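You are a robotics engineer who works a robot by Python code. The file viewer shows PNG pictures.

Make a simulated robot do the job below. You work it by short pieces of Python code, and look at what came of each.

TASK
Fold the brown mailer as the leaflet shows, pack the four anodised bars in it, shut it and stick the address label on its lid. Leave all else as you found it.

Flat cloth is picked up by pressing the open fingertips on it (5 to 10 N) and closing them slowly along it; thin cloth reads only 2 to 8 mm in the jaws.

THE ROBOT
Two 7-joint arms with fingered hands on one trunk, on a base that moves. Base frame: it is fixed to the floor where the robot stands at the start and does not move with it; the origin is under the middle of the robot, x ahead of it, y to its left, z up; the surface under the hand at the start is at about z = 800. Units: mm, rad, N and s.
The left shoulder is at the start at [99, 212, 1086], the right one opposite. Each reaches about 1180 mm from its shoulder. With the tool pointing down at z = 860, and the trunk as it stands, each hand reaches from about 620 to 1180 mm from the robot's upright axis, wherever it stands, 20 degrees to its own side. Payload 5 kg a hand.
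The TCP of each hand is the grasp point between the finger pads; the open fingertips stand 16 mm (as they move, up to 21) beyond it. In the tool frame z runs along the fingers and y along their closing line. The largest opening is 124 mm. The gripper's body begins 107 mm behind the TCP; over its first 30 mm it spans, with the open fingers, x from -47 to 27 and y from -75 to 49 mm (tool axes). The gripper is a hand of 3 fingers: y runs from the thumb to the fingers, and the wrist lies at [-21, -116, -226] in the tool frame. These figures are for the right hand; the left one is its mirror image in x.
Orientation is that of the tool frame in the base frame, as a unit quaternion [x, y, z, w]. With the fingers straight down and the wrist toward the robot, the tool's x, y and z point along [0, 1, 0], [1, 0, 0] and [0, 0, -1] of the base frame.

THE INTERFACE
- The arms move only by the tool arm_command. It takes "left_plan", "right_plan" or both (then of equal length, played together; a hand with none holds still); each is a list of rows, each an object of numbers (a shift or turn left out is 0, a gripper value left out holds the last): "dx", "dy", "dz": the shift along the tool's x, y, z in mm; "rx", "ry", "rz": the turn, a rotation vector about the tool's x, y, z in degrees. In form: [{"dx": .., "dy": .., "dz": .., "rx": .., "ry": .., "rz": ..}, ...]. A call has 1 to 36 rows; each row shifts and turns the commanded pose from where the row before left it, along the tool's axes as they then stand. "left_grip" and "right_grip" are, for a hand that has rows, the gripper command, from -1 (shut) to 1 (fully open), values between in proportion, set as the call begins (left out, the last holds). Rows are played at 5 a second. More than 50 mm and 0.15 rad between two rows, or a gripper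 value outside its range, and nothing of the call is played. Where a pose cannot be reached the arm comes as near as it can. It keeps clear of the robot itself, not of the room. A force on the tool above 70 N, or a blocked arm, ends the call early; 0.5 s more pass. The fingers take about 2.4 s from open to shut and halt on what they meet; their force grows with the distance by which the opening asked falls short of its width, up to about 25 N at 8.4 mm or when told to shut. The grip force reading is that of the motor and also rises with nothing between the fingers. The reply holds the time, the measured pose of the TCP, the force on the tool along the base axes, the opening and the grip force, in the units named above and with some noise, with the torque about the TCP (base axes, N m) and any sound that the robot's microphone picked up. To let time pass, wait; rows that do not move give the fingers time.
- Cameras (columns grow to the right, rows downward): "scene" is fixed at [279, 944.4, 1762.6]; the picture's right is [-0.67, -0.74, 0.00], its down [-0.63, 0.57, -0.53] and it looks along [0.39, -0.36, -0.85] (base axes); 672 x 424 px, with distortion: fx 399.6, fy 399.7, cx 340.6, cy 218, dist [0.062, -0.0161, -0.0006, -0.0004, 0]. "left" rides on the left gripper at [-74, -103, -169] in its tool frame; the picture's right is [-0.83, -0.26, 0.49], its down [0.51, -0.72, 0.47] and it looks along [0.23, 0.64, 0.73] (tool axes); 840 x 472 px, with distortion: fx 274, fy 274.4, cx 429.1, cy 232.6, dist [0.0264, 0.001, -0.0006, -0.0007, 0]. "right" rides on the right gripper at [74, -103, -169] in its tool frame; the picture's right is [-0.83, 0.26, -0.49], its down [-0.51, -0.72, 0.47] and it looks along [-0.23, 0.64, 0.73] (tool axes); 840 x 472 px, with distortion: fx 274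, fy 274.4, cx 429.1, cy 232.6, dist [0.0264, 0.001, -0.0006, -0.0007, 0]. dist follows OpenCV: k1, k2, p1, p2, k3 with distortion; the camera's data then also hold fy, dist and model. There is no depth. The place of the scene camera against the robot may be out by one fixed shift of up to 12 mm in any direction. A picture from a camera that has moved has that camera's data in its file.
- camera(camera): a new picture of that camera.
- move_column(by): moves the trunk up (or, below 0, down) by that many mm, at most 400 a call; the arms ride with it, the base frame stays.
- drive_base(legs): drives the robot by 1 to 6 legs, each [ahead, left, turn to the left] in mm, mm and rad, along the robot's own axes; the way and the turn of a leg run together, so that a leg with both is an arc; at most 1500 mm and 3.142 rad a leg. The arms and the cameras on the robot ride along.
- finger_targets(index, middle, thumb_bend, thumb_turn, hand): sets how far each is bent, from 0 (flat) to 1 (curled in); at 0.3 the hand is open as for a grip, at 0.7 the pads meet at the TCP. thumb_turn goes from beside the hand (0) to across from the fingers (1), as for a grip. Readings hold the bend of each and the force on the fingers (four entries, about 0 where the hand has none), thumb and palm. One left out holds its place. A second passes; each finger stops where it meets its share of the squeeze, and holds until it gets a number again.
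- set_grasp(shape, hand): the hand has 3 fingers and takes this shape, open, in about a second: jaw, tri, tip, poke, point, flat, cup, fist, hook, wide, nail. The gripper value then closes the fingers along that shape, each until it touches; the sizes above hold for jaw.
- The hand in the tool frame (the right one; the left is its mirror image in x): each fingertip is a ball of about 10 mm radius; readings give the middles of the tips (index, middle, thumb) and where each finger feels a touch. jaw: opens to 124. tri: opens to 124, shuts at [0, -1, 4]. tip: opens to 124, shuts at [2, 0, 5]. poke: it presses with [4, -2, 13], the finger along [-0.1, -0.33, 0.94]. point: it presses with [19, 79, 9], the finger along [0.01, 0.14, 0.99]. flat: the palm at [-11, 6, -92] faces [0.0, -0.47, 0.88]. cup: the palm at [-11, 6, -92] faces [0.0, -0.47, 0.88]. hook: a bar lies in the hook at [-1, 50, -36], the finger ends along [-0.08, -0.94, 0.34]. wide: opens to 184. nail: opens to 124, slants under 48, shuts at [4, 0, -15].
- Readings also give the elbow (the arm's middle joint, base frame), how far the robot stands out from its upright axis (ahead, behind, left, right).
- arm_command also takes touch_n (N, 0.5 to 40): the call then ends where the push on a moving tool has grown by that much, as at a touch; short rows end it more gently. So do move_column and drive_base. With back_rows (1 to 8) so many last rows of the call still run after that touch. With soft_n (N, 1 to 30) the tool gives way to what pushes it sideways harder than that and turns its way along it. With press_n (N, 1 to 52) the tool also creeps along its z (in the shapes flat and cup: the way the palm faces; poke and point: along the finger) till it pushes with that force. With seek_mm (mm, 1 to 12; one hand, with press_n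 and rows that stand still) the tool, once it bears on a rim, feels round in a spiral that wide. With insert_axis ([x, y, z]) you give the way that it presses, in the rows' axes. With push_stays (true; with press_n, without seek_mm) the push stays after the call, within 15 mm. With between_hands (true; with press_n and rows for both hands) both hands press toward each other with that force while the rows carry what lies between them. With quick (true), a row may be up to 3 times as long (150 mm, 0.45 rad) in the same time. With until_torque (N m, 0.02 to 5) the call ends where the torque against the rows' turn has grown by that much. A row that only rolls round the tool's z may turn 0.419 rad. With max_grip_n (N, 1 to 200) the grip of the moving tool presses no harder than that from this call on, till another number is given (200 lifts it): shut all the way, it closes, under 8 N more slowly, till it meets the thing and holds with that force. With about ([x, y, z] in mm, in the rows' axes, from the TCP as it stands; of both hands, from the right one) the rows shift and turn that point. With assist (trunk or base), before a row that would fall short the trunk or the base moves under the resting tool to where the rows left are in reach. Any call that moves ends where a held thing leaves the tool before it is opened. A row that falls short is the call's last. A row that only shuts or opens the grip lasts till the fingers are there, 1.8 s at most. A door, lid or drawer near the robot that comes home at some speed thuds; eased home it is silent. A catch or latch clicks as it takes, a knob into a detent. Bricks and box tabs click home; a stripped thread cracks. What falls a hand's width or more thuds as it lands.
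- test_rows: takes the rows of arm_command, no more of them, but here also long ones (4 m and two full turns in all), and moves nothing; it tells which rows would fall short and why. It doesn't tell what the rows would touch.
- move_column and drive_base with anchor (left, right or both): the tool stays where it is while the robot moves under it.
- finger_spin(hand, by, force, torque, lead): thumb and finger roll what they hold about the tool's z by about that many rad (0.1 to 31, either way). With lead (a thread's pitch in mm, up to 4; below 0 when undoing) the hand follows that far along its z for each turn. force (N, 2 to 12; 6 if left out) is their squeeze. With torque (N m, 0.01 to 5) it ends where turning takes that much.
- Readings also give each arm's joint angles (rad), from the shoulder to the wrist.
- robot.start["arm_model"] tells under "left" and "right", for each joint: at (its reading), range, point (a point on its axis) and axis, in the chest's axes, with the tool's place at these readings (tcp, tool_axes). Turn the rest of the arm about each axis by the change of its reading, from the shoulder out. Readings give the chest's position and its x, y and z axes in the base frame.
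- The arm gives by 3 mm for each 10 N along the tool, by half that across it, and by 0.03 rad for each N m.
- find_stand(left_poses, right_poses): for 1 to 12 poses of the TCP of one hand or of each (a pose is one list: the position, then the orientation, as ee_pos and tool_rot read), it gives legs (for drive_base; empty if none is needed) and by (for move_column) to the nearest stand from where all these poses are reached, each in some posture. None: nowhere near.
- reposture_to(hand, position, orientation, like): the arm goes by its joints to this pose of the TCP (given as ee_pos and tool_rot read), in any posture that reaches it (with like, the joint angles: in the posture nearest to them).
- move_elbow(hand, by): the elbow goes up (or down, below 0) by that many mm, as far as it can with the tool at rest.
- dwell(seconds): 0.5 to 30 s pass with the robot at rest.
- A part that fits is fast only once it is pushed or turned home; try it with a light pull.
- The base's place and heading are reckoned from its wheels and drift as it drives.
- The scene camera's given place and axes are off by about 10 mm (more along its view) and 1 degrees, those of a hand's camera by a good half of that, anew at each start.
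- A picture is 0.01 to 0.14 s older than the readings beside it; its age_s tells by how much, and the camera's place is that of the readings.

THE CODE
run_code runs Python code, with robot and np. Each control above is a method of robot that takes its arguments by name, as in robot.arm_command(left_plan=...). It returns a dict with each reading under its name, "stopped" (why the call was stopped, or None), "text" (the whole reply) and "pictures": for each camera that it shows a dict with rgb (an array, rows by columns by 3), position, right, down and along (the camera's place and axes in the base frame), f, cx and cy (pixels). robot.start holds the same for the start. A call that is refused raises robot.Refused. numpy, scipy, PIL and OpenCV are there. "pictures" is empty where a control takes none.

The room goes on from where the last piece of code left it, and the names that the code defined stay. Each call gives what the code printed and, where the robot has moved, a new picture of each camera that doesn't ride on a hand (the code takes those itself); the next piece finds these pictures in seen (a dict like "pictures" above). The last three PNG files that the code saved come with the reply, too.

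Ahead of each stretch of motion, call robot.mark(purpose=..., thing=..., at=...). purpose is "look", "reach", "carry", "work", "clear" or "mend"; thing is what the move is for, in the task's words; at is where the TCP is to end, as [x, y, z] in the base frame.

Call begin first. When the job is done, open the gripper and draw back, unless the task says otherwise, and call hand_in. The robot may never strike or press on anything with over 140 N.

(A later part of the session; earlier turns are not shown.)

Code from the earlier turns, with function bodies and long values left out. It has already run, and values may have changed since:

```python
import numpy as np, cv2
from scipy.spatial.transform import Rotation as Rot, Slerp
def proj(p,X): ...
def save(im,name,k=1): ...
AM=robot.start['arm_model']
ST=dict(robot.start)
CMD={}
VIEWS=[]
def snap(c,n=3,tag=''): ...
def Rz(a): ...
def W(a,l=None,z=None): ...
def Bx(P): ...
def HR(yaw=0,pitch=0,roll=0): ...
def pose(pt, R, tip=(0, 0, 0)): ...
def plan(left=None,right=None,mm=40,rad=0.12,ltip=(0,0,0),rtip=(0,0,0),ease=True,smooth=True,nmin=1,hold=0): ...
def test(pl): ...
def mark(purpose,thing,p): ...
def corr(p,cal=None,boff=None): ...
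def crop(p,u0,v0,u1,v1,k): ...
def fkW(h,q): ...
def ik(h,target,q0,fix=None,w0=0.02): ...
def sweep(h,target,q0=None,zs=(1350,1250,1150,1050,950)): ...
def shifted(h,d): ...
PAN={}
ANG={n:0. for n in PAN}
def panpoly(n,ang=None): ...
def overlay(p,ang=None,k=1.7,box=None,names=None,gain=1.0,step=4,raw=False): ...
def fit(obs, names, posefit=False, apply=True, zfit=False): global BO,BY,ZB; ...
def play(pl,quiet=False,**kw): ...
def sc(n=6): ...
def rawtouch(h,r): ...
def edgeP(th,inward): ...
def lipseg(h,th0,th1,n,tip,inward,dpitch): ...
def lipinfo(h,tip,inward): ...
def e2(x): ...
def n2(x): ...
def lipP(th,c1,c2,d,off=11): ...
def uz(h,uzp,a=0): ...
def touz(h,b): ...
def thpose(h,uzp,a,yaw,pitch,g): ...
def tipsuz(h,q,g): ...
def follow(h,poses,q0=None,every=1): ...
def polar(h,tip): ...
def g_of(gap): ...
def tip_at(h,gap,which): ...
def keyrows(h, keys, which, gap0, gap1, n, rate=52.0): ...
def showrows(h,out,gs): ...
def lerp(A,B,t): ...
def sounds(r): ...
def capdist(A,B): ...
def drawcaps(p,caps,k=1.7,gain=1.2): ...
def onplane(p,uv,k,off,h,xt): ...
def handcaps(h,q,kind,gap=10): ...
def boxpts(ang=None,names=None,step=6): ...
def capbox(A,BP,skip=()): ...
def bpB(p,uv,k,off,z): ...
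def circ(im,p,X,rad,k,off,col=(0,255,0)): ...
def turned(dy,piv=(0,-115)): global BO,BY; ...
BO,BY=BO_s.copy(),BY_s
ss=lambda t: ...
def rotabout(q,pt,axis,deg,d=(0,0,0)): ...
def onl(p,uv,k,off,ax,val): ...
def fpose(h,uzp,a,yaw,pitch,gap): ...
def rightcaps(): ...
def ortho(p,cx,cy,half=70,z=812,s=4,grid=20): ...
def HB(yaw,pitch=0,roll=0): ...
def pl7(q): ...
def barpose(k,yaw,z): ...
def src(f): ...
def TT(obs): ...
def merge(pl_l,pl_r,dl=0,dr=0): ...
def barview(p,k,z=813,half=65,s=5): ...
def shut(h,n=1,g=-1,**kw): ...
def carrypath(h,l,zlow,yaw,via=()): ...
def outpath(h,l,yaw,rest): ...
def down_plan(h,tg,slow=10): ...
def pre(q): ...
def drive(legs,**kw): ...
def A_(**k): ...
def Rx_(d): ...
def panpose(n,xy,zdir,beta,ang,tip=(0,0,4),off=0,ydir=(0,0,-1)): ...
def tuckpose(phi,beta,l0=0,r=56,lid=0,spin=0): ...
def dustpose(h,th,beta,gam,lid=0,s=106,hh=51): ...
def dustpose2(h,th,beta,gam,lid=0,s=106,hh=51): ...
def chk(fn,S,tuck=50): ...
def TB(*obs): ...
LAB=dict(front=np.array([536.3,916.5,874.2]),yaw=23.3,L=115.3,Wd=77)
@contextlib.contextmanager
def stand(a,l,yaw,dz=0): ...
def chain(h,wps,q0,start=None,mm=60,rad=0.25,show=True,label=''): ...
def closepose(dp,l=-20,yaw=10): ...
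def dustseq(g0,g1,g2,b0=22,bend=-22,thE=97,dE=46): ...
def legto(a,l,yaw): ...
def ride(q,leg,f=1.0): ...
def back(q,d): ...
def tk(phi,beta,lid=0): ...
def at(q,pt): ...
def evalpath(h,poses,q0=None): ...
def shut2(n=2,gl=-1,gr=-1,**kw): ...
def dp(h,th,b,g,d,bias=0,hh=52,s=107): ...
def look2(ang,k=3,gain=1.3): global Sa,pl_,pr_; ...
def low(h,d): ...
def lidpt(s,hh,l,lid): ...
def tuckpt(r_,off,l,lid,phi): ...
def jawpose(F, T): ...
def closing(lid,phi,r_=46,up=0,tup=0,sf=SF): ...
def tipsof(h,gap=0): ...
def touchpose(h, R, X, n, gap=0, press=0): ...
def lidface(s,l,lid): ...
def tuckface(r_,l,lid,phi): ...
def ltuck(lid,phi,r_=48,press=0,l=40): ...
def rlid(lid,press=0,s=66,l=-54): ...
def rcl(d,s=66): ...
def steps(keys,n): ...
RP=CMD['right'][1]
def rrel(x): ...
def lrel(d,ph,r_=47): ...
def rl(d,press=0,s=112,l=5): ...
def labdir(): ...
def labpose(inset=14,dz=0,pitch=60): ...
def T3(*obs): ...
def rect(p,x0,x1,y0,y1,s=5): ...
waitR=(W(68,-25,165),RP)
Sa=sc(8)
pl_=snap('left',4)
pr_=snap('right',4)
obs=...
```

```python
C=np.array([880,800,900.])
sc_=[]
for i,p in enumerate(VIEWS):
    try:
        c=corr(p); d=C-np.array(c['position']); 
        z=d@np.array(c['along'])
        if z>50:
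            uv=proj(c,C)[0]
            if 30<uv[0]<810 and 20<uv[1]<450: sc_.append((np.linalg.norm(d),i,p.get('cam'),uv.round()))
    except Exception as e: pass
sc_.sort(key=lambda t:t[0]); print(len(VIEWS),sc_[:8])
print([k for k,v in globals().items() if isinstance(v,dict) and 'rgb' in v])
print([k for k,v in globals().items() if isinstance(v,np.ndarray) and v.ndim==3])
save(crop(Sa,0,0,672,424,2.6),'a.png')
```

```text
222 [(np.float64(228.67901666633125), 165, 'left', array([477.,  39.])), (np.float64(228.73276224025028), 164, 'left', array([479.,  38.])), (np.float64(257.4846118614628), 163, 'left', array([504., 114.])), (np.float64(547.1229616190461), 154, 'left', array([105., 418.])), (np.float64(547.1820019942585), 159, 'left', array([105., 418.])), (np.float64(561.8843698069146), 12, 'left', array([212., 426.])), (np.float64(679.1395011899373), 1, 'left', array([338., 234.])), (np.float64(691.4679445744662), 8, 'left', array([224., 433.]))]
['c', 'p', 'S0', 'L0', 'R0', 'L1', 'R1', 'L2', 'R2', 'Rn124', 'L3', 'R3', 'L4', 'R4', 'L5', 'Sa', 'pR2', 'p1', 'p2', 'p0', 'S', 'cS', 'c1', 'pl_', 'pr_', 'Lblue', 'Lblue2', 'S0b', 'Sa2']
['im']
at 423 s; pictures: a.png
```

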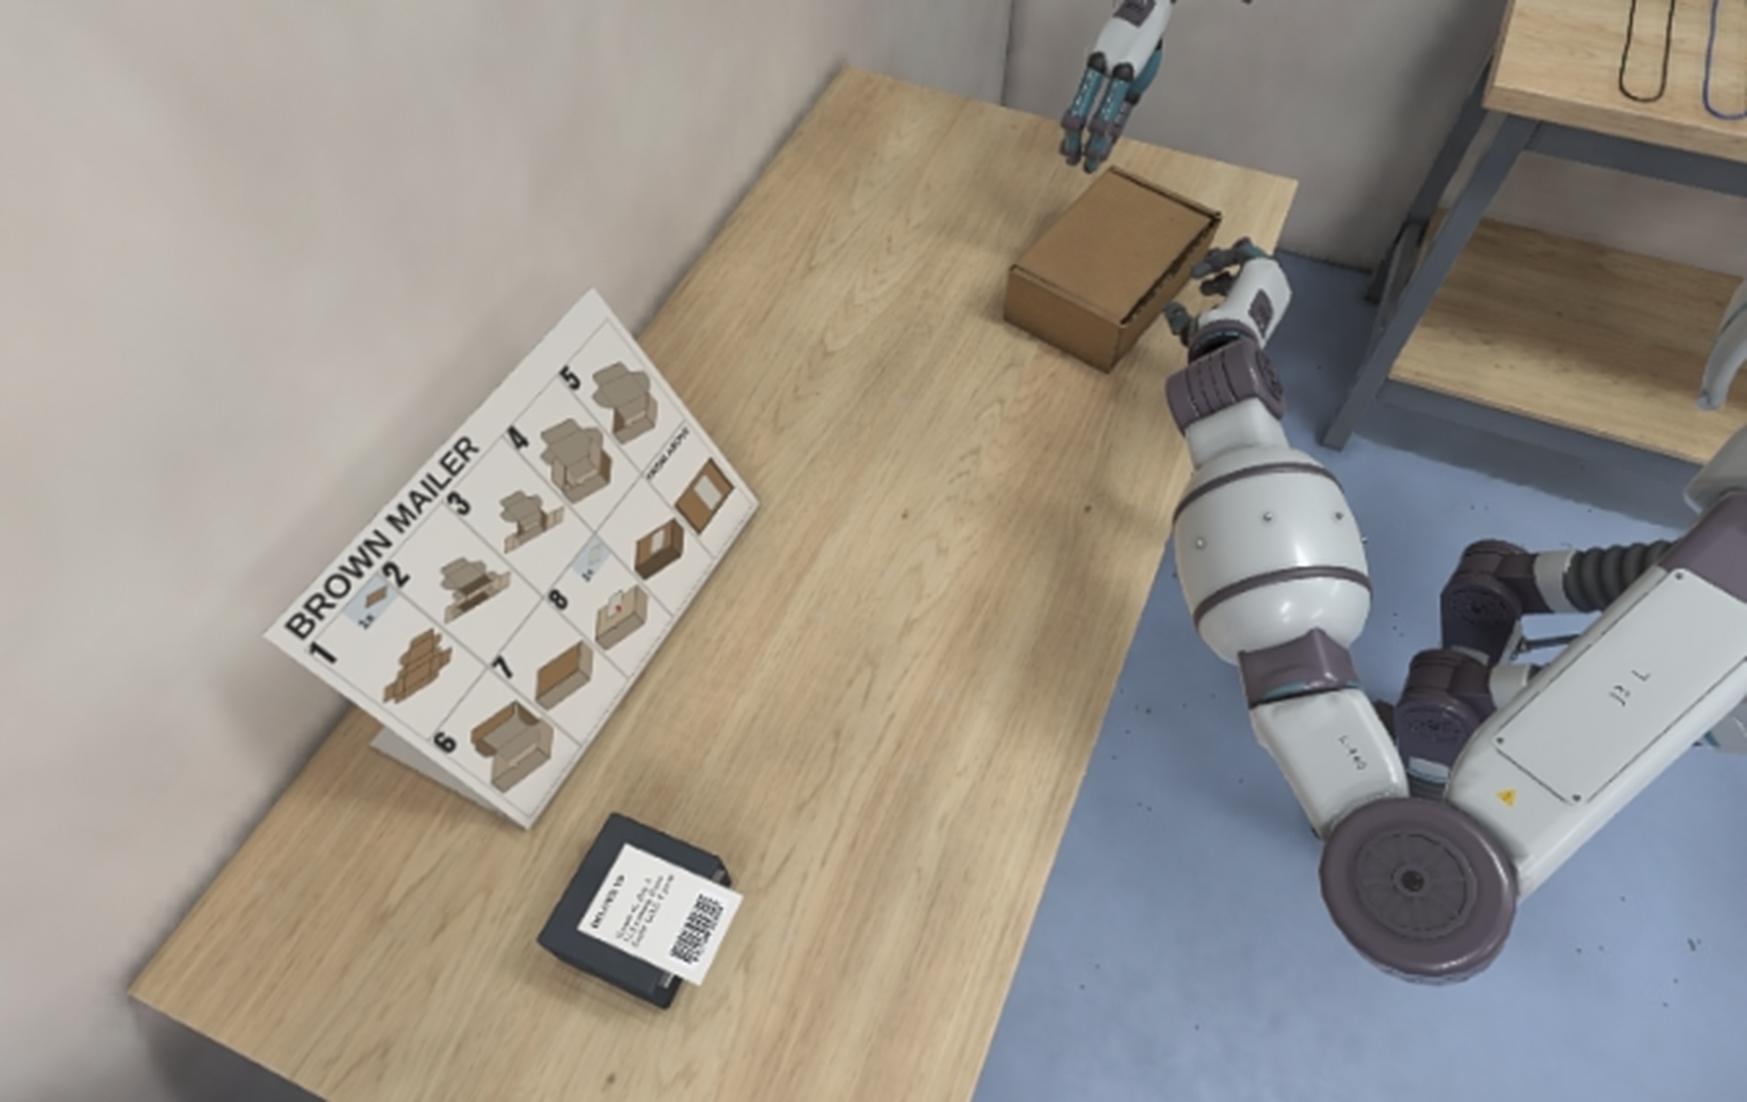

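```python
save(crop(VIEWS[165],200,0,840,472,2.2),'a.png')
save(crop(VIEWS[163],200,0,840,472,2.2),'b.png')
save(crop(Sa,190,295,310,400,9),'c.png')
```

```text
at 423 s; pictures: a.png, b.png, c.png
```

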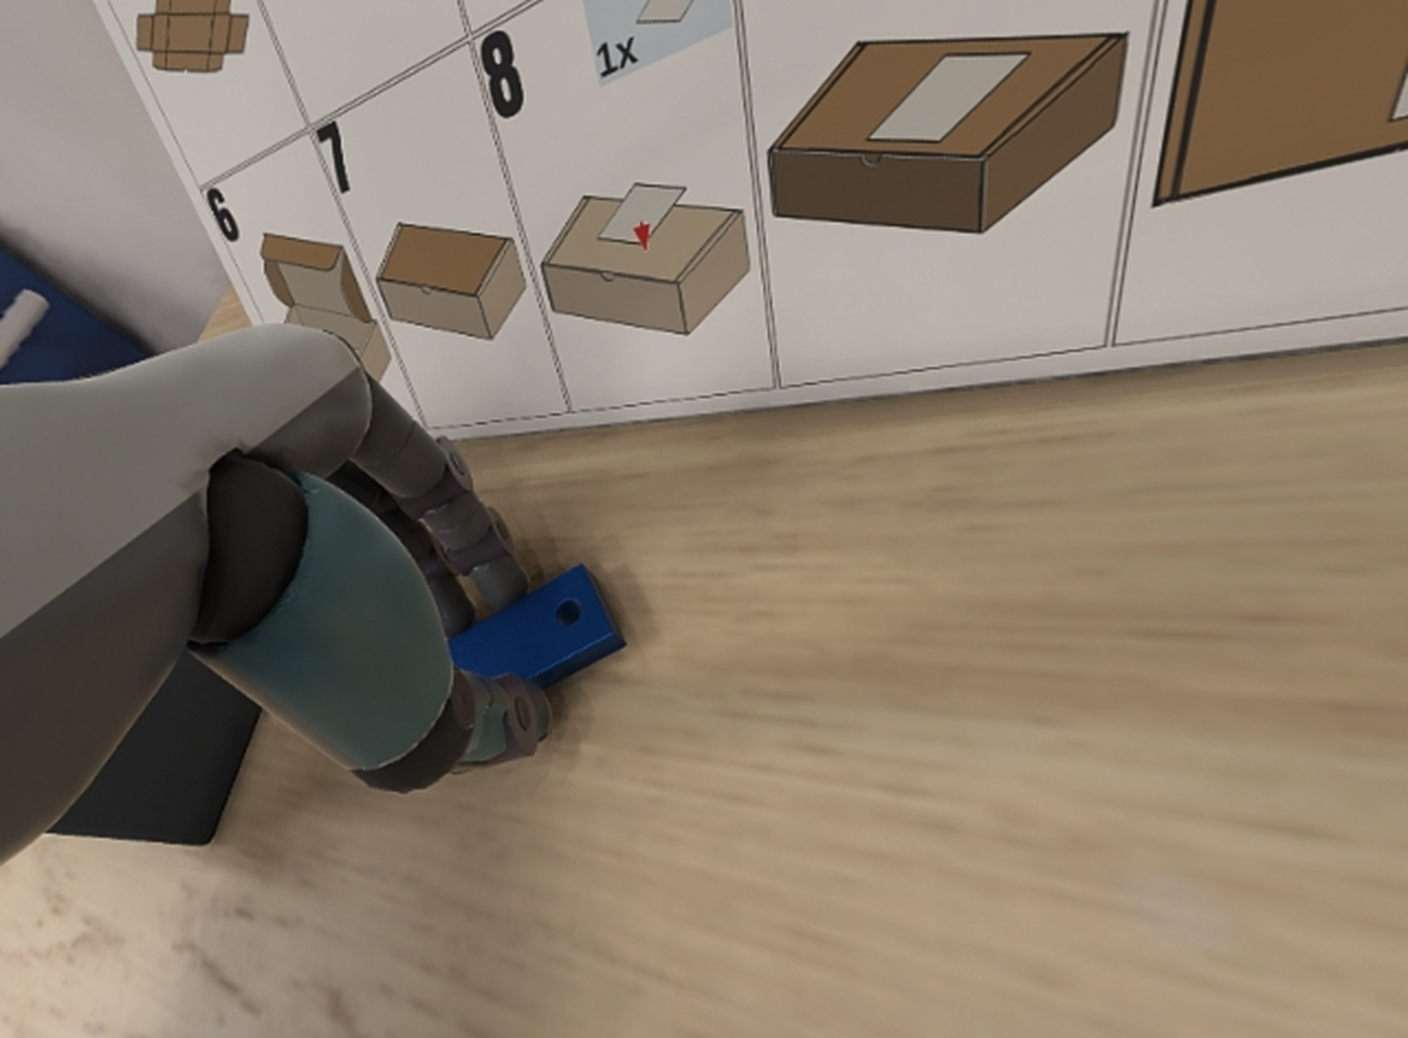

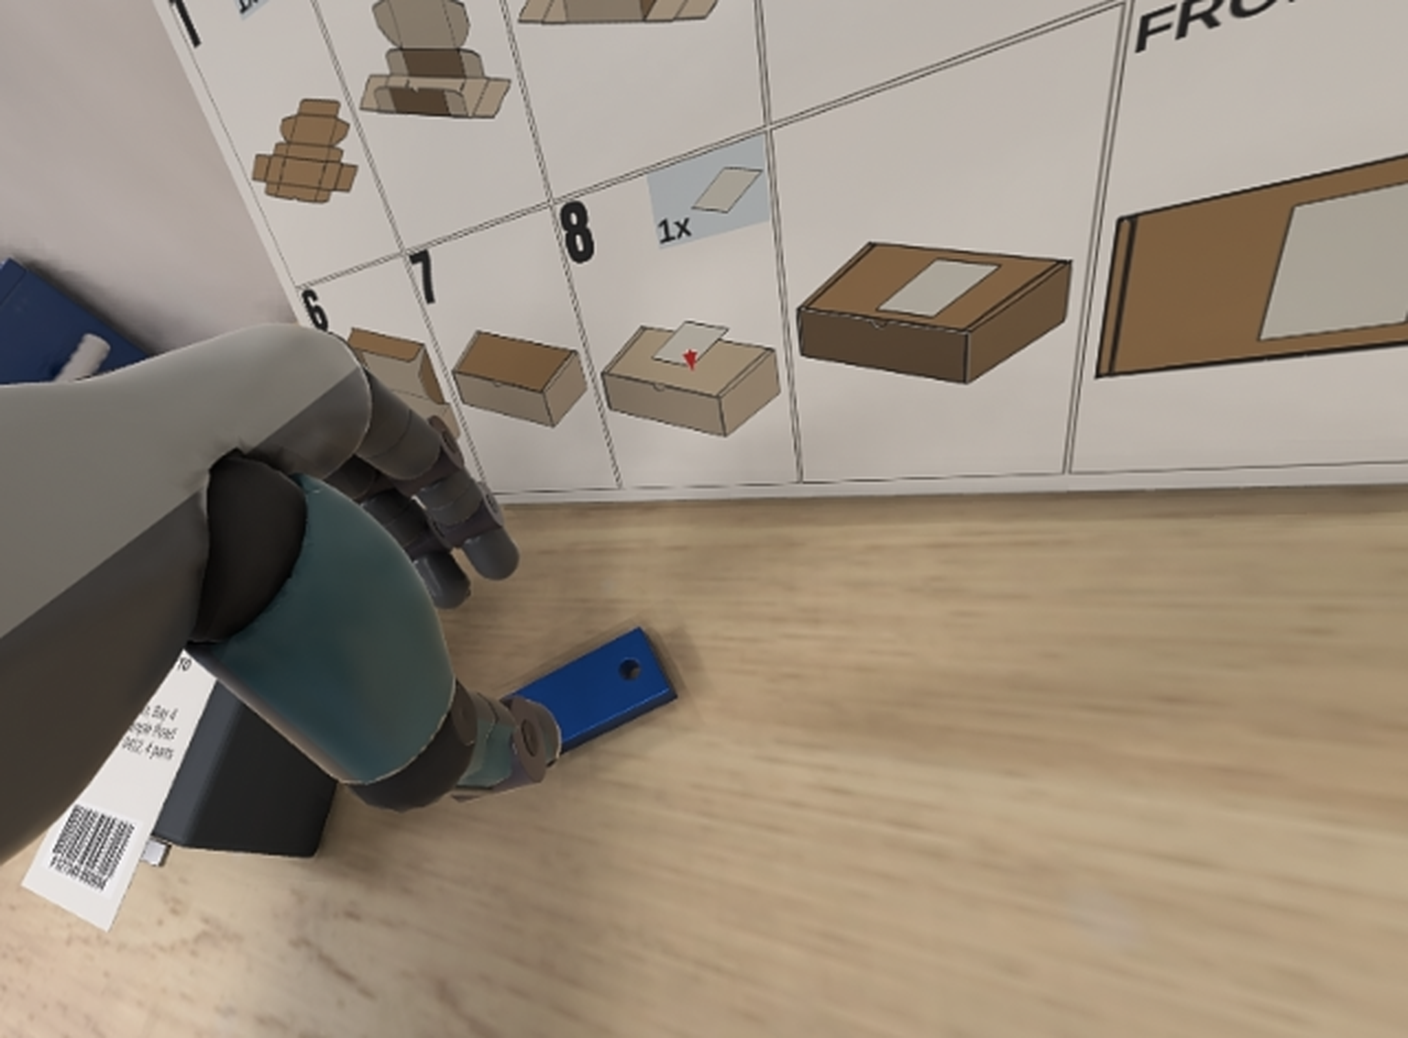

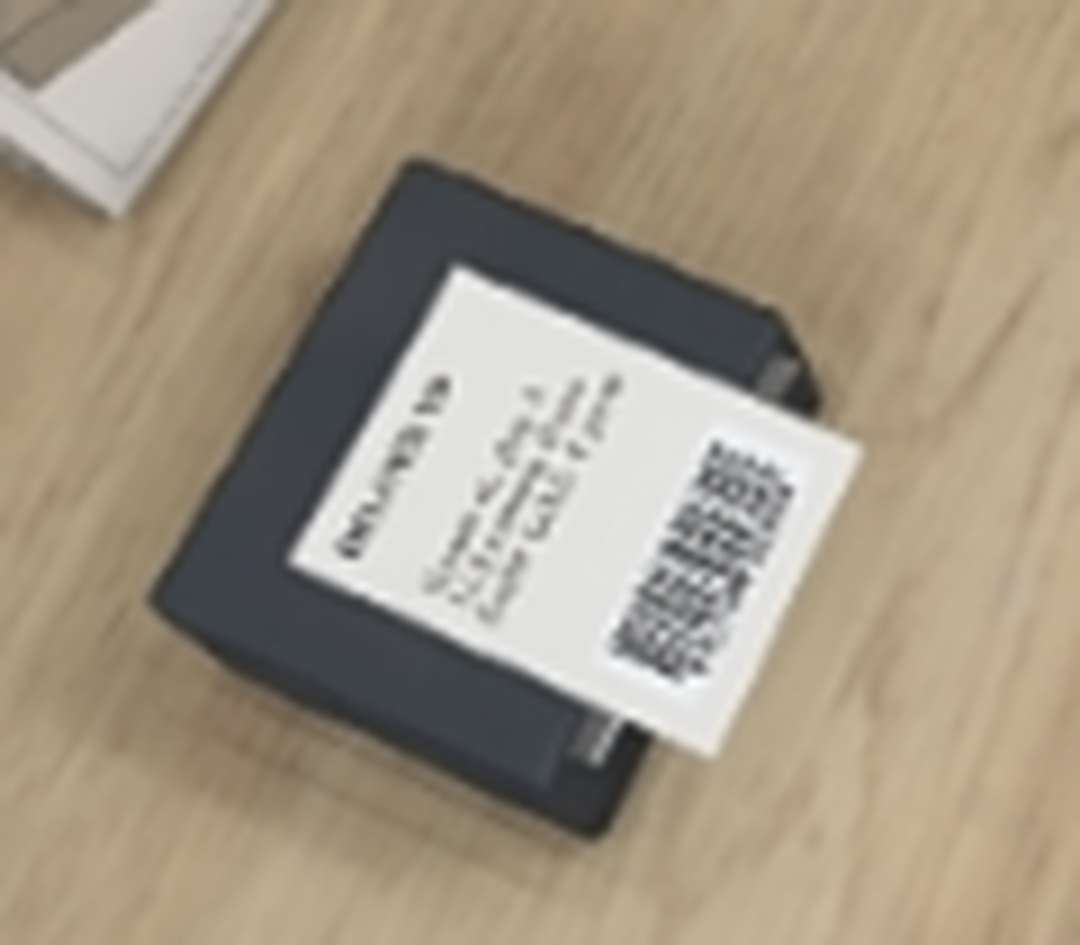

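```python
preLab=labpose(-45,12); gL=labpose(14,0)
print('pre',preLab[0].round(),Bx(preLab[0]).round())
qn=np.array(ST['left_joint angles']); print(qn.round(2)); print(np.array(AM['left']['range']).round(2).T)
print('same branch'); sweep('left',preLab,qn,zs=(1250,1150,1100,1050,1000,950))
print('alt branch'); sweep('left',preLab,[0.6,1.1,0.2,1.3,-0.45,0.55,1.3],zs=(1250,1150,1100,1050,1000,950))
print('grasp alt'); sweep('left',gL,[0.6,1.1,0.2,1.3,-0.45,0.55,1.3],zs=(1250,1150,1100,1050,1000,950))
plc=pose((-39,-21,106),HR(0,60))
print('place alt'); sweep('left',plc,[0.6,1.1,0.2,1.3,-0.45,0.55,1.3],zs=(1350,1250,1150,1100,1050,1000,950))
print('place same'); sweep('left',plc,qn,zs=(1350,1250,1150,1100,1050,1000,950))
```

```text
pre [492. 897. 888.] [-210.  900.   88.]
[ 0.96  1.13 -0.73  2.27  1.83 -0.41 -1.58]
[[-1.15 -0.4  -2.57  0.03 -2.86 -2.01 -3.  ]
 [ 2.97  2.57  2.57  2.51  2.86  2.01  3.  ]]
same branch
   1250 [-1.15  1.45  0.9   1.29  1.41  0.91  0.33] err 1.4 margin 0.00 elbow [-722.  645.  389.]
   1150 [-0.66  1.37  0.57  1.28  1.22  0.79  0.37] err 0.0 margin 0.50 elbow [-751.  637.  350.]
   1100 [-0.39  1.25  0.5   1.28  0.96  0.66  0.47] err 0.0 margin 0.76 elbow [-776.  621.  300.]
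   1050 [-0.22  1.14  0.53  1.28  0.64  0.56  0.64] err 0.0 margin 0.93 elbow [-789.  603.  250.]
   1000 [-0.08  1.03  0.58  1.28  0.26  0.5   0.89] err 0.0 margin 1.08 elbow [-790.  581.  200.]
   950 [ 0.06  0.92  0.66  1.28 -0.19  0.5   1.19] err 0.0 margin 1.21 elbow [-778.  555.  150.]
alt branch
   1250 [-1.15  1.45  0.9   1.29  1.41  0.91  0.33] err 1.4 margin 0.00 elbow [-722.  645.  389.]
   1150 [-0.66  1.37  0.57  1.28  1.22  0.79  0.37] err 0.0 margin 0.50 elbow [-751.  637.  350.]
   1100 [-0.39  1.25  0.5   1.28  0.96  0.66  0.47] err 0.0 margin 0.76 elbow [-776.  621.  300.]
   1050 [-0.22  1.14  0.53  1.28  0.64  0.56  0.64] err 0.0 margin 0.93 elbow [-789.  603.  250.]
   1000 [-0.08  1.03  0.58  1.28  0.26  0.5   0.89] err 0.0 margin 1.08 elbow [-790.  581.  200.]
   950 [ 0.06  0.92  0.66  1.28 -0.19  0.5   1.19] err 0.0 margin 1.21 elbow [-778.  555.  150.]
grasp alt
   1250 [-0.71  2.01 -0.32  1.15  2.14  1.38  0.48] err 1.0 margin 0.44 elbow [-494.  621.  442.]
   1150 [-1.15  1.61  0.81  1.14  1.51  0.95  0.36] err 0.9 margin 0.00 elbow [-649.  649.  380.]
   1100 [-1.15  1.62  0.8   1.13  1.52  0.96  0.37] err 2.3 margin 0.00 elbow [-646.  649.  379.]
   1050 [-1.15  1.62  0.8   1.12  1.52  0.97  0.37] err 3.8 margin 0.00 elbow [-643.  649.  379.]
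   1000 [-1.15  1.63  0.79  1.12  1.53  0.98  0.37] err 5.4 margin 0.00 elbow [-641.  649.  378.]
   950 [-1.15  1.64  0.78  1.11  1.53  0.99  0.38] err 7.0 margin 0.00 elbow [-638.  649.  378.]
place alt
   1350 [ 2.32  0.1  -2.57  2.18 -0.08 -1.98  2.53] err 9.2 margin 0.00 elbow [-186.  236.  488.]
   1250 [ 2.23  0.19 -2.5   2.17 -0.21 -1.98  2.41] err 0.0 margin 0.03 elbow [-188.  275.  450.]
   1150 [ 2.01  0.42 -2.24  2.17 -0.48 -1.86  2.07] err 0.0 margin 0.14 elbow [-223.  372.  350.]
   1100 [ 1.88  0.5  -2.1   2.17 -0.59 -1.79  1.94] err 0.0 margin 0.22 elbow [-249.  402.  300.]
   1050 [ 1.73  0.56 -1.94  2.17 -0.67 -1.7   1.82] err 0.0 margin 0.31 elbow [-279.  423.  250.]
   1000 [ 1.58  0.59 -1.77  2.17 -0.75 -1.61  1.71] err 0.0 margin 0.34 elbow [-313.  435.  200.]
   950 [ 1.41  0.61 -1.59  2.17 -0.81 -1.5   1.6 ] err 0.0 margin 0.34 elbow [-352.  438.  150.]
place same
   1350 [ 2.24  0.23 -2.52  2.18  2.86  1.94 -0.75] err 14.4 margin 0.00 elbow [-193.  292.  453.]
   1250 [ 2.2   0.24 -2.46  2.17  2.86  1.96 -0.8 ] err 2.4 margin 0.00 elbow [-193.  298.  434.]
   1150 [ 2.01  0.42 -2.24  2.17  2.66  1.86 -1.07] err 0.0 margin 0.14 elbow [-223.  372.  350.]
   1100 [ 1.88  0.5  -2.1   2.17  2.56  1.79 -1.21] err 0.0 margin 0.22 elbow [-249.  402.  300.]
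   1050 [ 1.73  0.55 -1.94  2.17  2.47  1.7  -1.33] err 0.0 margin 0.31 elbow [-279.  423.  250.]
   1000 [ 1.58  0.59 -1.77  2.17  2.4   1.61 -1.44] err 0.0 margin 0.34 elbow [-313.  435.  200.]
   950 [ 1.41  0.61 -1.59  2.17  2.33  1.5  -1.54] err 0.0 margin 0.34 elbow [-352.  438.  150.]
at 423 s; pictures: none, as the robot has not moved
```

```python
I=(np.zeros(3),np.eye(3))
for gap in (0,25):
    print(gap)
    for c_ in handcaps('left',(W(0,0,0),Rz(BY)),'jaw',gap): print('  ',[np.round(x,0).tolist() if not isinstance(x,str) else x for x in c_])
Fz=Rot.from_euler('z',180,degrees=True).as_matrix()
for pitch in (90,80):
    R=HB(LAB['yaw'],pitch)@Fz; tg=(LAB['front']+labdir()*14-R[:,2]*4,R)
    print('thumb up grasp',pitch); sweep('left',tg,[0.,1.1,0.2,1.3,0.5,-0.55,-2.0],zs=(1150,1100,1050,1000))
plc2=pose((-39,-21,112),HR(0,65)@Fz)
print('thumb up place'); sweep('left',plc2,[1.5,0.6,-1.7,2.1,-0.7,-1.5,-1.5],zs=(1250,1150,1100,1050,1000))
```

```text
0
   [[836.0, 73.0, 699.0], [856.0, 4.0, 655.0], 17]
   [[859.0, 86.0, 697.0], [873.0, 9.0, 653.0], 17]
   [[867.0, -0.0, 650.0], [878.0, -31.0, 614.0], 33]
   [[889.0, -66.0, 574.0], [889.0, -66.0, 574.0], 52]
   [[793.0, -69.0, 631.0], [793.0, -69.0, 631.0], 22]
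   [[793.0, -69.0, 631.0], [854.0, -45.0, 610.0], 10]
   [[835.0, 74.0, 702.0], [834.0, 79.0, 758.0], 12.0]
   [[834.0, 79.0, 758.0], [836.0, 66.0, 786.0], 11]
   [[836.0, 66.0, 786.0], [838.0, 54.0, 804.0], 10]
   [[857.0, 89.0, 699.0], [856.0, 98.0, 758.0], 12.0]
   [[856.0, 98.0, 758.0], [860.0, 72.0, 788.0], 11]
   [[860.0, 72.0, 788.0], [863.0, 58.0, 805.0], 10]
   [[853.0, 10.0, 688.0], [853.0, 5.0, 740.0], 17]
   [[853.0, 5.0, 740.0], [850.0, 35.0, 803.0], 12.0]
25
   [[836.0, 73.0, 699.0], [856.0, 4.0, 655.0], 17]
   [[859.0, 86.0, 697.0], [873.0, 9.0, 653.0], 17]
   [[867.0, -0.0, 650.0], [878.0, -31.0, 614.0], 33]
   [[889.0, -66.0, 574.0], [889.0, -66.0, 574.0], 52]
   [[793.0, -69.0, 631.0], [793.0, -69.0, 631.0], 22]
   [[793.0, -69.0, 631.0], [854.0, -45.0, 610.0], 10]
   [[835.0, 74.0, 702.0], [833.0, 86.0, 758.0], 12.0]
   [[833.0, 86.0, 758.0], [834.0, 78.0, 786.0], 11]
   [[834.0, 78.0, 786.0], [836.0, 66.0, 804.0], 10]
   [[857.0, 89.0, 699.0], [855.0, 105.0, 758.0], 12.0]
   [[855.0, 105.0, 758.0], [858.0, 84.0, 788.0], 11]
   [[858.0, 84.0, 788.0], [861.0, 70.0, 805.0], 10]
   [[853.0, 10.0, 688.0], [854.0, -1.0, 740.0], 17]
   [[854.0, -1.0, 740.0], [852.0, 23.0, 803.0], 12.0]
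thumb up grasp 90
   1150 [-0.82  1.43  0.88  1.46  1.41 -0.18 -3.  ] err 32.2 margin 0.00 elbow [-724.  644.  377.]
   1100 [-0.48  1.37  0.64  1.47  1.33 -0.27 -3.  ] err 35.3 margin 0.00 elbow [-737.  638.  344.]
   1050 [-0.29  1.31  0.55  1.48  1.25 -0.34 -3.  ] err 39.3 margin 0.00 elbow [-745.  632.  313.]
   1000 [-0.17  1.25  0.51  1.49  1.18 -0.41 -3.  ] err 43.8 margin 0.00 elbow [-750.  624.  285.]
thumb up grasp 80
   1150 [-0.81  1.44  0.96  1.47  1.42 -0.44 -3.  ] err 38.7 margin 0.00 elbow [-717.  645.  381.]
   1100 [-0.44  1.39  0.68  1.47  1.34 -0.52 -3.  ] err 41.6 margin 0.00 elbow [-726.  641.  349.]
   1050 [-0.24  1.33  0.57  1.48  1.26 -0.59 -3.  ] err 45.2 margin 0.00 elbow [-733.  635.  319.]
   1000 [-0.11  1.28  0.52  1.49  1.2  -0.66 -3.  ] err 49.4 margin 0.00 elbow [-736.  628.  292.]
thumb up place
   1250 [ 2.21  0.44 -1.92  2.11  1.   -1.3  -1.41] err 0.0 margin 0.40 elbow [-224.  378.  450.]
   1150 [ 1.96  0.49 -1.66  2.11  0.91 -1.5  -1.55] err 0.0 margin 0.40 elbow [-236.  397.  350.]
   1100 [ 1.83  0.49 -1.53  2.11  0.85 -1.59 -1.63] err 0.0 margin 0.40 elbow [-246.  397.  300.]
   1050 [ 1.7   0.48 -1.39  2.11  0.78 -1.68 -1.71] err 0.0 margin 0.32 elbow [-260.  391.  250.]
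   1000 [ 1.57  0.45 -1.26  2.11  0.71 -1.77 -1.81] err 0.0 margin 0.24 elbow [-276.  378.  200.]
at 423 s; pictures: none, as the robot has not moved
```

```python
preLab=labpose(-40,6)
qt,e,m,pts=ik('left',preLab,np.array([-0.22,1.14,0.53,1.28,0.64,0.56,0.64]),1070); print(qt.round(2),e,m)
BP=boxpts(ANG,['front','lid','sideL','sideR','back'])
for t in np.linspace(0,1,16):
    q=qn+(qt-qn)*t; p,A,pts=fkW('left',q)
    caps=handcaps('left',(p,A),'jaw',25)
    low=min(min(a[2],b[2])-r for a,b,r in caps)-800
    print(f'{t:.2f}',Bx(p).round(),'z',(Rz(-BY)@A[:,2]).round(2),'y',(Rz(-BY)@A[:,1]).round(2),'low',round(low),'wrist',Bx(pts[5]).round(),'elb',Bx(pts[3]).round())
print('label front',Bx(LAB['front']).round())
```

```text
[-0.25  1.19  0.47  1.27  0.8   0.61  0.55] 1.0548140527068594e-06 0.8981140118164228
0.00 [-135.   87.  138.] z [ 0.7  -0.42 -0.57] y [-0.24 -0.9   0.37] low 116 wrist [-252.  290.  239.] elb [-566.  602.  218.]
0.07 [-96. 135. 121.] z [ 0.73 -0.33 -0.6 ] y [-0.06 -0.9   0.43] low 98 wrist [-239.  320.  221.] elb [-581.  602.  213.]
0.13 [-64. 188. 105.] z [ 0.74 -0.25 -0.62] y [ 0.11 -0.87  0.48] low 81 wrist [-231.  354.  202.] elb [-597.  603.  209.]
0.20 [-39. 246.  89.] z [ 0.75 -0.17 -0.64] y [ 0.27 -0.8   0.53] low 64 wrist [-226.  390.  184.] elb [-613.  604.  207.]
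0.27 [-21. 306.  75.] z [ 0.75 -0.1  -0.65] y [ 0.4  -0.72  0.57] low 48 wrist [-225.  427.  166.] elb [-629.  604.  206.]
0.33 [-10. 369.  62.] z [ 0.75 -0.04 -0.66] y [ 0.5  -0.61  0.61] low 34 wrist [-228.  466.  149.] elb [-645.  605.  206.]
0.40 [ -6. 432.  51.] z [ 0.75  0.01 -0.66] y [ 0.57 -0.5   0.65] low 23 wrist [-235.  507.  132.] elb [-661.  606.  207.]
0.47 [ -9. 496.  43.] z [ 0.76  0.06 -0.65] y [ 0.62 -0.39  0.68] low 14 wrist [-247.  548.  118.] elb [-676.  606.  210.]
0.53 [-19. 559.  37.] z [ 0.76  0.1  -0.64] y [ 0.64 -0.28  0.71] low 8 wrist [-262.  590.  105.] elb [-691.  607.  213.]
0.60 [-34. 619.  35.] z [ 0.77  0.13 -0.63] y [ 0.64 -0.19  0.75] low 5 wrist [-281.  632.   94.] elb [-706.  608.  218.]
0.67 [-54. 677.  36.] z [ 0.78  0.16 -0.61] y [ 0.62 -0.11  0.77] low 5 wrist [-304.  673.   87.] elb [-720.  609.  225.]
0.73 [-79. 731.  40.] z [ 0.79  0.19 -0.58] y [ 0.6  -0.04  0.8 ] low 8 wrist [-329.  713.   82.] elb [-733.  609.  232.]
0.80 [-107.  780.   47.] z [ 0.8   0.21 -0.56] y [0.57 0.02 0.82] low 15 wrist [-358.  753.   80.] elb [-746.  610.  240.]
0.87 [-138.  825.   56.] z [ 0.82  0.21 -0.54] y [0.54 0.06 0.84] low 24 wrist [-389.  791.   81.] elb [-757.  611.  249.]
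0.93 [-171.  865.   68.] z [ 0.83  0.21 -0.52] y [0.51 0.09 0.86] low 34 wrist [-422.  827.   86.] elb [-768.  612.  259.]
1.00 [-205.  901.   82.] z [ 0.84  0.21 -0.5 ] y [0.49 0.12 0.87] low 43 wrist [-456.  861.   95.] elb [-778.  613.  270.]
label front [-163.  911.   74.]
at 423 s; pictures: none, as the robot has not moved
```

```python
def simj(h,qa,qb,n=11,gap=25):
    for t in np.linspace(0,1,n):
        q=qa+(qb-qa)*t; p,A,pts=fkW(h,q)
        caps=handcaps(h,(p,A),'jaw',gap)
        low=min(min(a[2],b[2])-r for a,b,r in caps)-800
        print(f'{t:.2f}',Bx(p).round(),'low',round(low),'wrist',Bx(pts[5]).round(),'elb',Bx(pts[3]).round())
for ins,dz,pit in [(-90,110,60),(-110,130,60)]:
    hi=labpose(ins,dz,pit)
    qt,e,m,pts=ik('left',hi,np.array([-0.22,1.14,0.53,1.28,0.64,0.56,0.64]),1120); print(qt.round(2),round(e,1),round(m,2))
    simj('left',qn,qt)
    D=[lerp(hi,preLab,t) for t in np.linspace(0,1,5)]+[labpose(14,0)]
    follow('left',D,qt)
```

```text
[-0.67  1.12  0.96  1.49  0.74  0.49  0.66] 0.0 0.49
0.00 [-135.   87.  138.] low 116 wrist [-252.  290.  239.] elb [-566.  602.  218.]
0.10 [-88. 157. 120.] low 96 wrist [-242.  335.  216.] elb [-596.  601.  206.]
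0.20 [-54. 238. 102.] low 76 wrist [-240.  386.  192.] elb [-628.  600.  198.]
0.30 [-37. 328.  86.] low 58 wrist [-248.  442.  170.] elb [-661.  600.  196.]
0.40 [-35. 423.  74.] low 45 wrist [-265.  502.  151.] elb [-694.  600.  198.]
0.50 [-50. 519.  68.] low 39 wrist [-291.  564.  136.] elb [-727.  600.  207.]
0.60 [-78. 612.  72.] low 41 wrist [-325.  627.  129.] elb [-758.  599.  220.]
0.70 [-116.  698.   86.] low 54 wrist [-366.  688.  131.] elb [-786.  599.  239.]
0.80 [-161.  774.  110.] low 78 wrist [-411.  746.  143.] elb [-812.  599.  262.]
0.90 [-208.  838.  144.] low 112 wrist [-458.  801.  165.] elb [-833.  599.  289.]
1.00 [-254.  889.  186.] low 147 wrist [-505.  850.  199.] elb [-850.  599.  320.]
   0 [-0.67  1.12  0.96  1.49  0.74  0.49  0.66] err 0.0 margin 0.49 elbow [-850.  599.  320.] wrist [-505.  850.  199.]
   1 [-0.59  1.14  0.86  1.44  0.77  0.52  0.62] err 0.0 margin 0.56 elbow [-833.  604.  309.] wrist [-493.  853.  173.]
   2 [-0.51  1.17  0.74  1.39  0.8   0.55  0.58] err 0.0 margin 0.65 elbow [-815.  609.  300.] wrist [-480.  855.  147.]
   3 [-0.41  1.19  0.61  1.33  0.84  0.59  0.54] err 0.0 margin 0.75 elbow [-796.  613.  290.] wrist [-468.  858.  121.]
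   4 [-0.28  1.21  0.46  1.27  0.86  0.63  0.52] err 0.0 margin 0.87 elbow [-776.  616.  279.] wrist [-456.  861.   95.]
   5 [0.04 1.25 0.18 1.14 0.82 0.62 0.56] err 0.1 margin 1.11 elbow [-723.  622.  264.] wrist [-404.  874.   89.]
[-0.7   1.07  1.04  1.53  0.65  0.46  0.74] 0.0 0.46
0.00 [-135.   87.  138.] low 116 wrist [-252.  290.  239.] elb [-566.  602.  218.]
0.10 [-88. 154. 123.] low 99 wrist [-242.  333.  218.] elb [-596.  600.  204.]
0.20 [-55. 234. 108.] low 82 wrist [-241.  383.  196.] elb [-628.  599.  194.]
0.30 [-38. 323.  94.] low 66 wrist [-249.  438.  175.] elb [-663.  597.  190.]
0.40 [-37. 417.  84.] low 55 wrist [-267.  498.  156.] elb [-698.  596.  191.]
0.50 [-53. 514.  79.] low 49 wrist [-295.  560.  143.] elb [-733.  595.  199.]
0.60 [-83. 607.  84.] low 53 wrist [-331.  622.  137.] elb [-767.  593.  212.]
0.70 [-124.  694.   99.] low 67 wrist [-375.  684.  140.] elb [-799.  592.  232.]
0.80 [-173.  770.  125.] low 93 wrist [-424.  743.  154.] elb [-827.  591.  256.]
0.90 [-224.  834.  161.] low 128 wrist [-475.  797.  180.] elb [-852.  590.  286.]
1.00 [-273.  884.  206.] low 167 wrist [-524.  845.  219.] elb [-871.  589.  320.]
   0 [-0.7   1.07  1.04  1.53  0.65  0.46  0.74] err 0.0 margin 0.46 elbow [-871.  589.  320.] wrist [-524.  845.  219.]
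   1 [-0.6   1.1   0.92  1.48  0.68  0.49  0.69] err 0.0 margin 0.55 elbow [-851.  595.  305.] wrist [-507.  849.  188.]
   2 [-0.5   1.13  0.79  1.42  0.71  0.52  0.64] err 0.0 margin 0.65 elbow [-829.  601.  291.] wrist [-490.  853.  157.]
   3 [-0.38  1.16  0.64  1.34  0.74  0.56  0.6 ] err 0.0 margin 0.77 elbow [-805.  606.  277.] wrist [-473.  857.  126.]
   4 [-0.23  1.17  0.47  1.27  0.75  0.6   0.58] err 0.0 margin 0.92 elbow [-780.  610.  262.] wrist [-456.  861.   95.]
   5 [0.06 1.22 0.22 1.14 0.72 0.59 0.61] err 0.0 margin 1.11 elbow [-727.  617.  250.] wrist [-404.  874.   89.]
at 423 s; pictures: none, as the robot has not moved
```

```python
hi=labpose(-85,85,60)
qt,e,m,pts=ik('left',hi,np.array([-0.22,1.14,0.53,1.28,0.64,0.56,0.64]),1100); print(qt.round(2),round(e,1),round(m,2))
for t,dz in [(0.25,130),(0.3,150)]:
    p,A,_=fkW('left',qn+(qt-qn)*t); b=Bx(p); mid=(W(-165,b[1],b[2]+dz),A); print('mid',Bx(mid[0]).round())
    D=[lerp(CMD['left'],mid,u) for u in np.linspace(0,1,6)]
    qm=follow('left',D,qn,every=5)
    simj('left',qm,qt,9)
```

```text
[-0.56  1.11  0.87  1.45  0.7   0.5   0.66] 0.0 0.59
mid [-165.  281.  224.]
   0 [ 0.96  1.13 -0.73  2.27  1.83 -0.41 -1.58] err 0.0 margin 0.24 elbow [-566.  601.  218.] wrist [-252.  289.  238.]
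   5 [ 0.59  1.9  -0.56  2.43  1.73  0.41 -0.78] err 0.0 margin 0.09 elbow [-670.  629.  548.] wrist [-365.  412.  311.]
0.00 [-165.  281.  224.] low 197 wrist [-365.  412.  311.] elb [-670.  629.  548.]
0.12 [-116.  296.  229.] low 200 wrist [-321.  433.  293.] elb [-651.  640.  503.]
0.25 [-74. 328. 232.] low 196 wrist [-286.  462.  275.] elb [-645.  647.  457.]
0.38 [-43. 380. 231.] low 186 wrist [-264.  503.  255.] elb [-652.  650.  411.]
0.50 [-28. 454. 223.] low 174 wrist [-260.  558.  232.] elb [-672.  648.  370.]
0.62 [-36. 549. 208.] low 157 wrist [-279.  625.  209.] elb [-703.  642.  336.]
0.75 [-73. 658. 189.] low 136 wrist [-324.  701.  188.] elb [-743.  632.  312.]
0.88 [-143.  775.  170.] low 122 wrist [-398.  779.  173.] elb [-791.  617.  299.]
1.00 [-249.  890.  161.] low 122 wrist [-500.  851.  174.] elb [-841.  599.  300.]
mid [-165.  327.  236.]
   0 [ 0.96  1.13 -0.73  2.27  1.83 -0.41 -1.58] err 0.0 margin 0.24 elbow [-566.  601.  218.] wrist [-252.  289.  238.]
   5 [-0.11  1.1   0.61  2.41  1.39 -0.38 -0.61] err 0.1 margin 0.10 elbow [-781.  597.  230.] wrist [-376.  441.  320.]
0.00 [-165.  327.  236.] low 208 wrist [-376.  441.  320.] elb [-781.  597.  230.]
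0.12 [-136.  406.  223.] low 194 wrist [-365.  491.  296.] elb [-791.  597.  237.]
0.25 [-121.  488.  209.] low 179 wrist [-361.  544.  273.] elb [-799.  597.  245.]
0.38 [-118.  568.  197.] low 166 wrist [-365.  597.  250.] elb [-808.  597.  253.]
0.50 [-127.  645.  186.] low 154 wrist [-377.  651.  228.] elb [-816.  598.  262.]
0.62 [-146.  717.  177.] low 145 wrist [-398.  704.  209.] elb [-823.  598.  271.]
0.75 [-173.  783.  170.] low 138 wrist [-425.  756.  193.] elb [-830.  598.  280.]
0.88 [-208.  840.  165.] low 129 wrist [-460.  805.  181.] elb [-836.  598.  290.]
1.00 [-249.  890.  161.] low 122 wrist [-500.  851.  174.] elb [-841.  599.  300.]
at 423 s; pictures: none, as the robot has not moved
```

```python
def jpath(qa,qb,lift,n=24):
    out=[]
    for t in np.linspace(0,1,n+1)[1:]:
        p,A,_=fkW('left',qa+(qb-qa)*t); out.append((p+np.array([0,0,lift*np.sin(np.pi*t)**0.8]),A))
    return out
qpre,e,m,pts=ik('left',preLab,np.array([-0.22,1.14,0.53,1.28,0.64,0.56,0.64]),1050)
for lift in (60,100):
    D=jpath(qn,qpre,lift,40)
    print('lift',lift,[Bx(d[0]).round().tolist() for d in D[::5]])
    follow('left',D,qn,every=4)
print(robot.start['text'][:300] if 'text' in robot.start else '')
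```

```text
lift 60 [[-119.0, 104.0, 140.0], [-53.0, 201.0, 138.0], [-12.0, 312.0, 131.0], [3.0, 430.0, 122.0], [-6.0, 548.0, 113.0], [-38.0, 660.0, 104.0], [-87.0, 760.0, 97.0], [-150.0, 844.0, 91.0]]
   0 [ 0.97  1.15 -0.73  2.26  1.81 -0.38 -1.51] err 0.0 margin 0.26 elbow [-567.  605.  226.] wrist [-246.  301.  241.]
   4 [ 1.    1.22 -0.75  2.17  1.71 -0.22 -1.24] err 0.0 margin 0.34 elbow [-579.  619.  256.] wrist [-229.  348.  236.]
   8 [ 0.91  1.27 -0.67  2.09  1.41 -0.11 -0.79] err 0.1 margin 0.42 elbow [-600.  626.  270.] wrist [-221.  401.  225.]
   12 [ 0.62  1.2  -0.3   2.    1.18 -0.14 -0.51] err 0.0 margin 0.51 elbow [-635.  614.  228.] wrist [-221.  459.  211.]
   16 [ 0.44  1.12 -0.06  1.91  1.14 -0.13 -0.42] err 0.0 margin 0.60 elbow [-666.  601.  197.] wrist [-231.  520.  194.]
   20 [ 0.32  1.1   0.09  1.82  1.17 -0.06 -0.38] err 0.0 margin 0.69 elbow [-693.  596.  191.] wrist [-251.  582.  175.]
   24 [ 0.18  1.16  0.17  1.72  1.22  0.11 -0.29] err 0.0 margin 0.80 elbow [-716.  608.  222.] wrist [-279.  645.  156.]
   28 [-0.    1.23  0.26  1.61  1.21  0.29 -0.11] err 0.0 margin 0.90 elbow [-734.  619.  260.] wrist [-317.  707.  137.]
   32 [-0.18  1.26  0.36  1.5   1.15  0.45  0.09] err 0.0 margin 0.98 elbow [-748.  624.  284.] wrist [-362.  766.  120.]
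   36 [-0.32  1.28  0.44  1.37  1.08  0.59  0.3 ] err 0.0 margin 0.83 elbow [-760.  626.  300.] wrist [-414.  822.  106.]
   39 [-0.39  1.28  0.45  1.27  1.03  0.7   0.44] err 0.0 margin 0.76 elbow [-765.  626.  309.] wrist [-456.  861.   95.]
lift 100 [[-119.0, 104.0, 145.0], [-53.0, 201.0, 160.0], [-12.0, 312.0, 163.0], [3.0, 430.0, 160.0], [-6.0, 548.0, 153.0], [-38.0, 660.0, 141.0], [-87.0, 760.0, 126.0], [-150.0, 844.0, 107.0]]
   0 [ 0.98  1.16 -0.73  2.26  1.8  -0.38 -1.49] err 0.0 margin 0.25 elbow [-567.  606.  229.] wrist [-246.  301.  246.]
   4 [ 1.02  1.24 -0.74  2.19  1.67 -0.23 -1.16] err 0.0 margin 0.32 elbow [-578.  621.  264.] wrist [-229.  348.  254.]
   8 [ 0.93  1.28 -0.63  2.11  1.35 -0.15 -0.7 ] err 0.1 margin 0.40 elbow [-600.  629.  278.] wrist [-221.  401.  254.]
   12 [ 0.64  1.23 -0.28  2.03  1.13 -0.17 -0.4 ] err 0.0 margin 0.48 elbow [-633.  621.  247.] wrist [-221.  459.  246.]
   16 [ 0.45  1.16 -0.02  1.95  1.07 -0.18 -0.3 ] err 0.0 margin 0.56 elbow [-664.  609.  214.] wrist [-231.  520.  233.]
   20 [ 0.32  1.11  0.16  1.86  1.08 -0.13 -0.26] err 0.0 margin 0.65 elbow [-693.  600.  199.] wrist [-251.  582.  215.]
   24 [ 0.17  1.14  0.27  1.76  1.14  0.01 -0.22] err 0.0 margin 0.75 elbow [-720.  605.  216.] wrist [-279.  645.  193.]
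   28 [-0.03  1.21  0.37  1.65  1.16  0.21 -0.07] err 0.0 margin 0.86 elbow [-742.  616.  256.] wrist [-317.  707.  169.]
   32 [-0.21  1.24  0.45  1.53  1.1   0.39  0.12] err 0.0 margin 0.94 elbow [-757.  622.  282.] wrist [-362.  766.  144.]
   36 [-0.33  1.26  0.49  1.39  1.03  0.55  0.32] err 0.0 margin 0.82 elbow [-767.  623.  298.] wrist [-414.  822.  119.]
   39 [-0.37  1.27  0.45  1.27  1.    0.69  0.45] err 0.0 margin 0.78 elbow [-767.  625.  304.] wrist [-456.  861.   95.]
time_s: 0.0
left_ee_pos: [516.8, 543.8, 1091.3]
left_tool_rot: [0.707, 0.707, 0.0, 0.0]
left_contact_force: [-0.5, 0.2, 0.1]
left_ft_torque: [-0.02, 0.02, -0.02]
left_finger_gap: 123.6
left_gripper_force: 0.0
left_shape: jaw
left_bend: [0.3, 0.3, 0.3, 0.97]
left_finger forces: [0.0, 0.1, 0.1, 0.0, 0
at 423 s; pictures: none, as the robot has not moved
```

```python
pre2=labpose(-60,30)
qp2,e,m,pts=ik('left',pre2,qpre,1070)
def ori(t): return fkW('left',qn+(qp2-qn)*t)[1]
wps=[(W(-75,200,172),ori(0.15)),(W(-45,400,178),ori(0.36)),(W(-85,620,168),ori(0.6)),(W(-175,800,140),ori(0.83)),pre2]
plL=plan(left=wps,mm=42,rad=0.12)
print(len(plL['left']))
follow('left',plL['left'],qn,every=3)
for q in plL['left'][::3]:
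    caps=handcaps('left',q,'jaw',25); print(Bx(q[0]).round(),round(min(min(a[2],b[2])-r for a,b,r in caps)-800),end=' | ')
print(); test(plL)
```

```text
23
   0 [ 0.97  1.15 -0.72  2.27  1.82 -0.38 -1.53] err 0.0 margin 0.25 elbow [-569.  606.  226.] wrist [-250.  298.  242.]
   3 [ 1.01  1.3  -0.73  2.23  1.64 -0.19 -1.08] err 0.1 margin 0.29 elbow [-593.  630.  287.] wrist [-246.  356.  266.]
   6 [ 0.94  1.48 -0.73  2.16  1.79  0.07 -0.99] err 0.4 margin 0.35 elbow [-640.  647.  360.] wrist [-263.  437.  261.]
   9 [ 0.9   1.61 -0.77  2.06  1.81  0.26 -0.77] err 0.0 margin 0.46 elbow [-664.  650.  411.] wrist [-273.  514.  253.]
   12 [ 0.87  1.73 -0.89  1.96  1.75  0.5  -0.49] err 0.0 margin 0.56 elbow [-686.  646.  461.] wrist [-310.  595.  233.]
   15 [ 0.85  1.8  -1.01  1.83  1.72  0.69 -0.25] err 0.0 margin 0.69 elbow [-698.  641.  488.] wrist [-357.  675.  209.]
   18 [ 0.82  1.81 -1.15  1.66  1.68  0.89 -0.  ] err 0.0 margin 0.75 elbow [-701.  640.  492.] wrist [-417.  756.  173.]
   21 [ 0.78  1.74 -1.23  1.39  1.61  1.04  0.27] err 0.0 margin 0.83 elbow [-691.  646.  455.] wrist [-468.  843.  127.]
   22 [ 0.77  1.72 -1.24  1.34  1.61  1.07  0.31] err 0.0 margin 0.85 elbow [-689.  647.  446.] wrist [-476.  857.  119.]
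[-125.  100.  143.] 121 | [-77. 191. 171.] 147 | [-57. 312. 177.] 150 | [-43. 435. 178.] 149 | [-66. 557. 172.] 142 | [-107.  674.  163.] 131 | [-165.  782.  144.] 112 | [-217.  881.  113.] 75 | 
test: every row is in reach
left fingertips at the last pose, as now bent (base frame): [[497.0, 890.0, 925.0], [487.0, 913.0, 925.0], [472.0, 889.0, 885.0]]
at 423 s; pictures: scene
```

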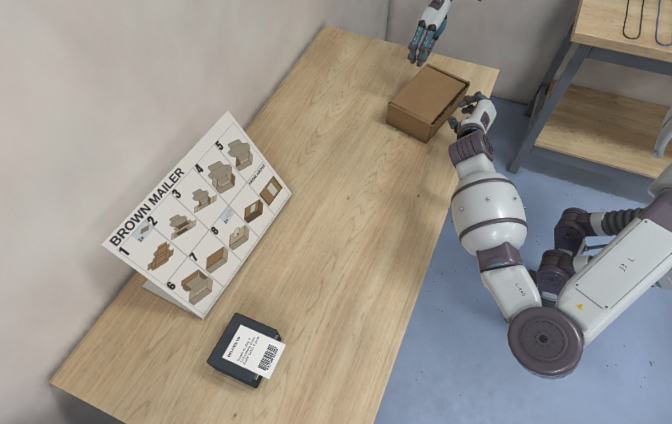

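```python
mark('reach','address label',labpose(14,0)[0])
r=play(plL,left_grip=g_of(34))
print(np.round(ST['left_joint angles'],2))
pl_=snap('left',4); Sa=sc(6)
save(crop(pl_,0,0,840,472,2),'a.png'); save(crop(Sa,190,270,370,424,6),'b.png')
```

```text
L t=428.4 tcp[-222.3  896.6  108.9] err[2.4 0.6 2.7] 0.2deg F[ 0.1 -1.7 -0.3] gap 31.9 ff[0.0, 0.0, 0.0, 0.1, 0.0, 0.0]
   tips[[-202.4, 891.5, 130.0], [-208.6, 916.4, 130.3], [-233.2, 895.2, 82.1]] q[-0.628, 1.269, 0.689, 1.342, 1.049, 0.681, 0.442] elb[-786.  625.  328.]
[-0.63  1.27  0.69  1.34  1.05  0.68  0.44]
at 428 s; pictures: scene, a.png, b.png
```

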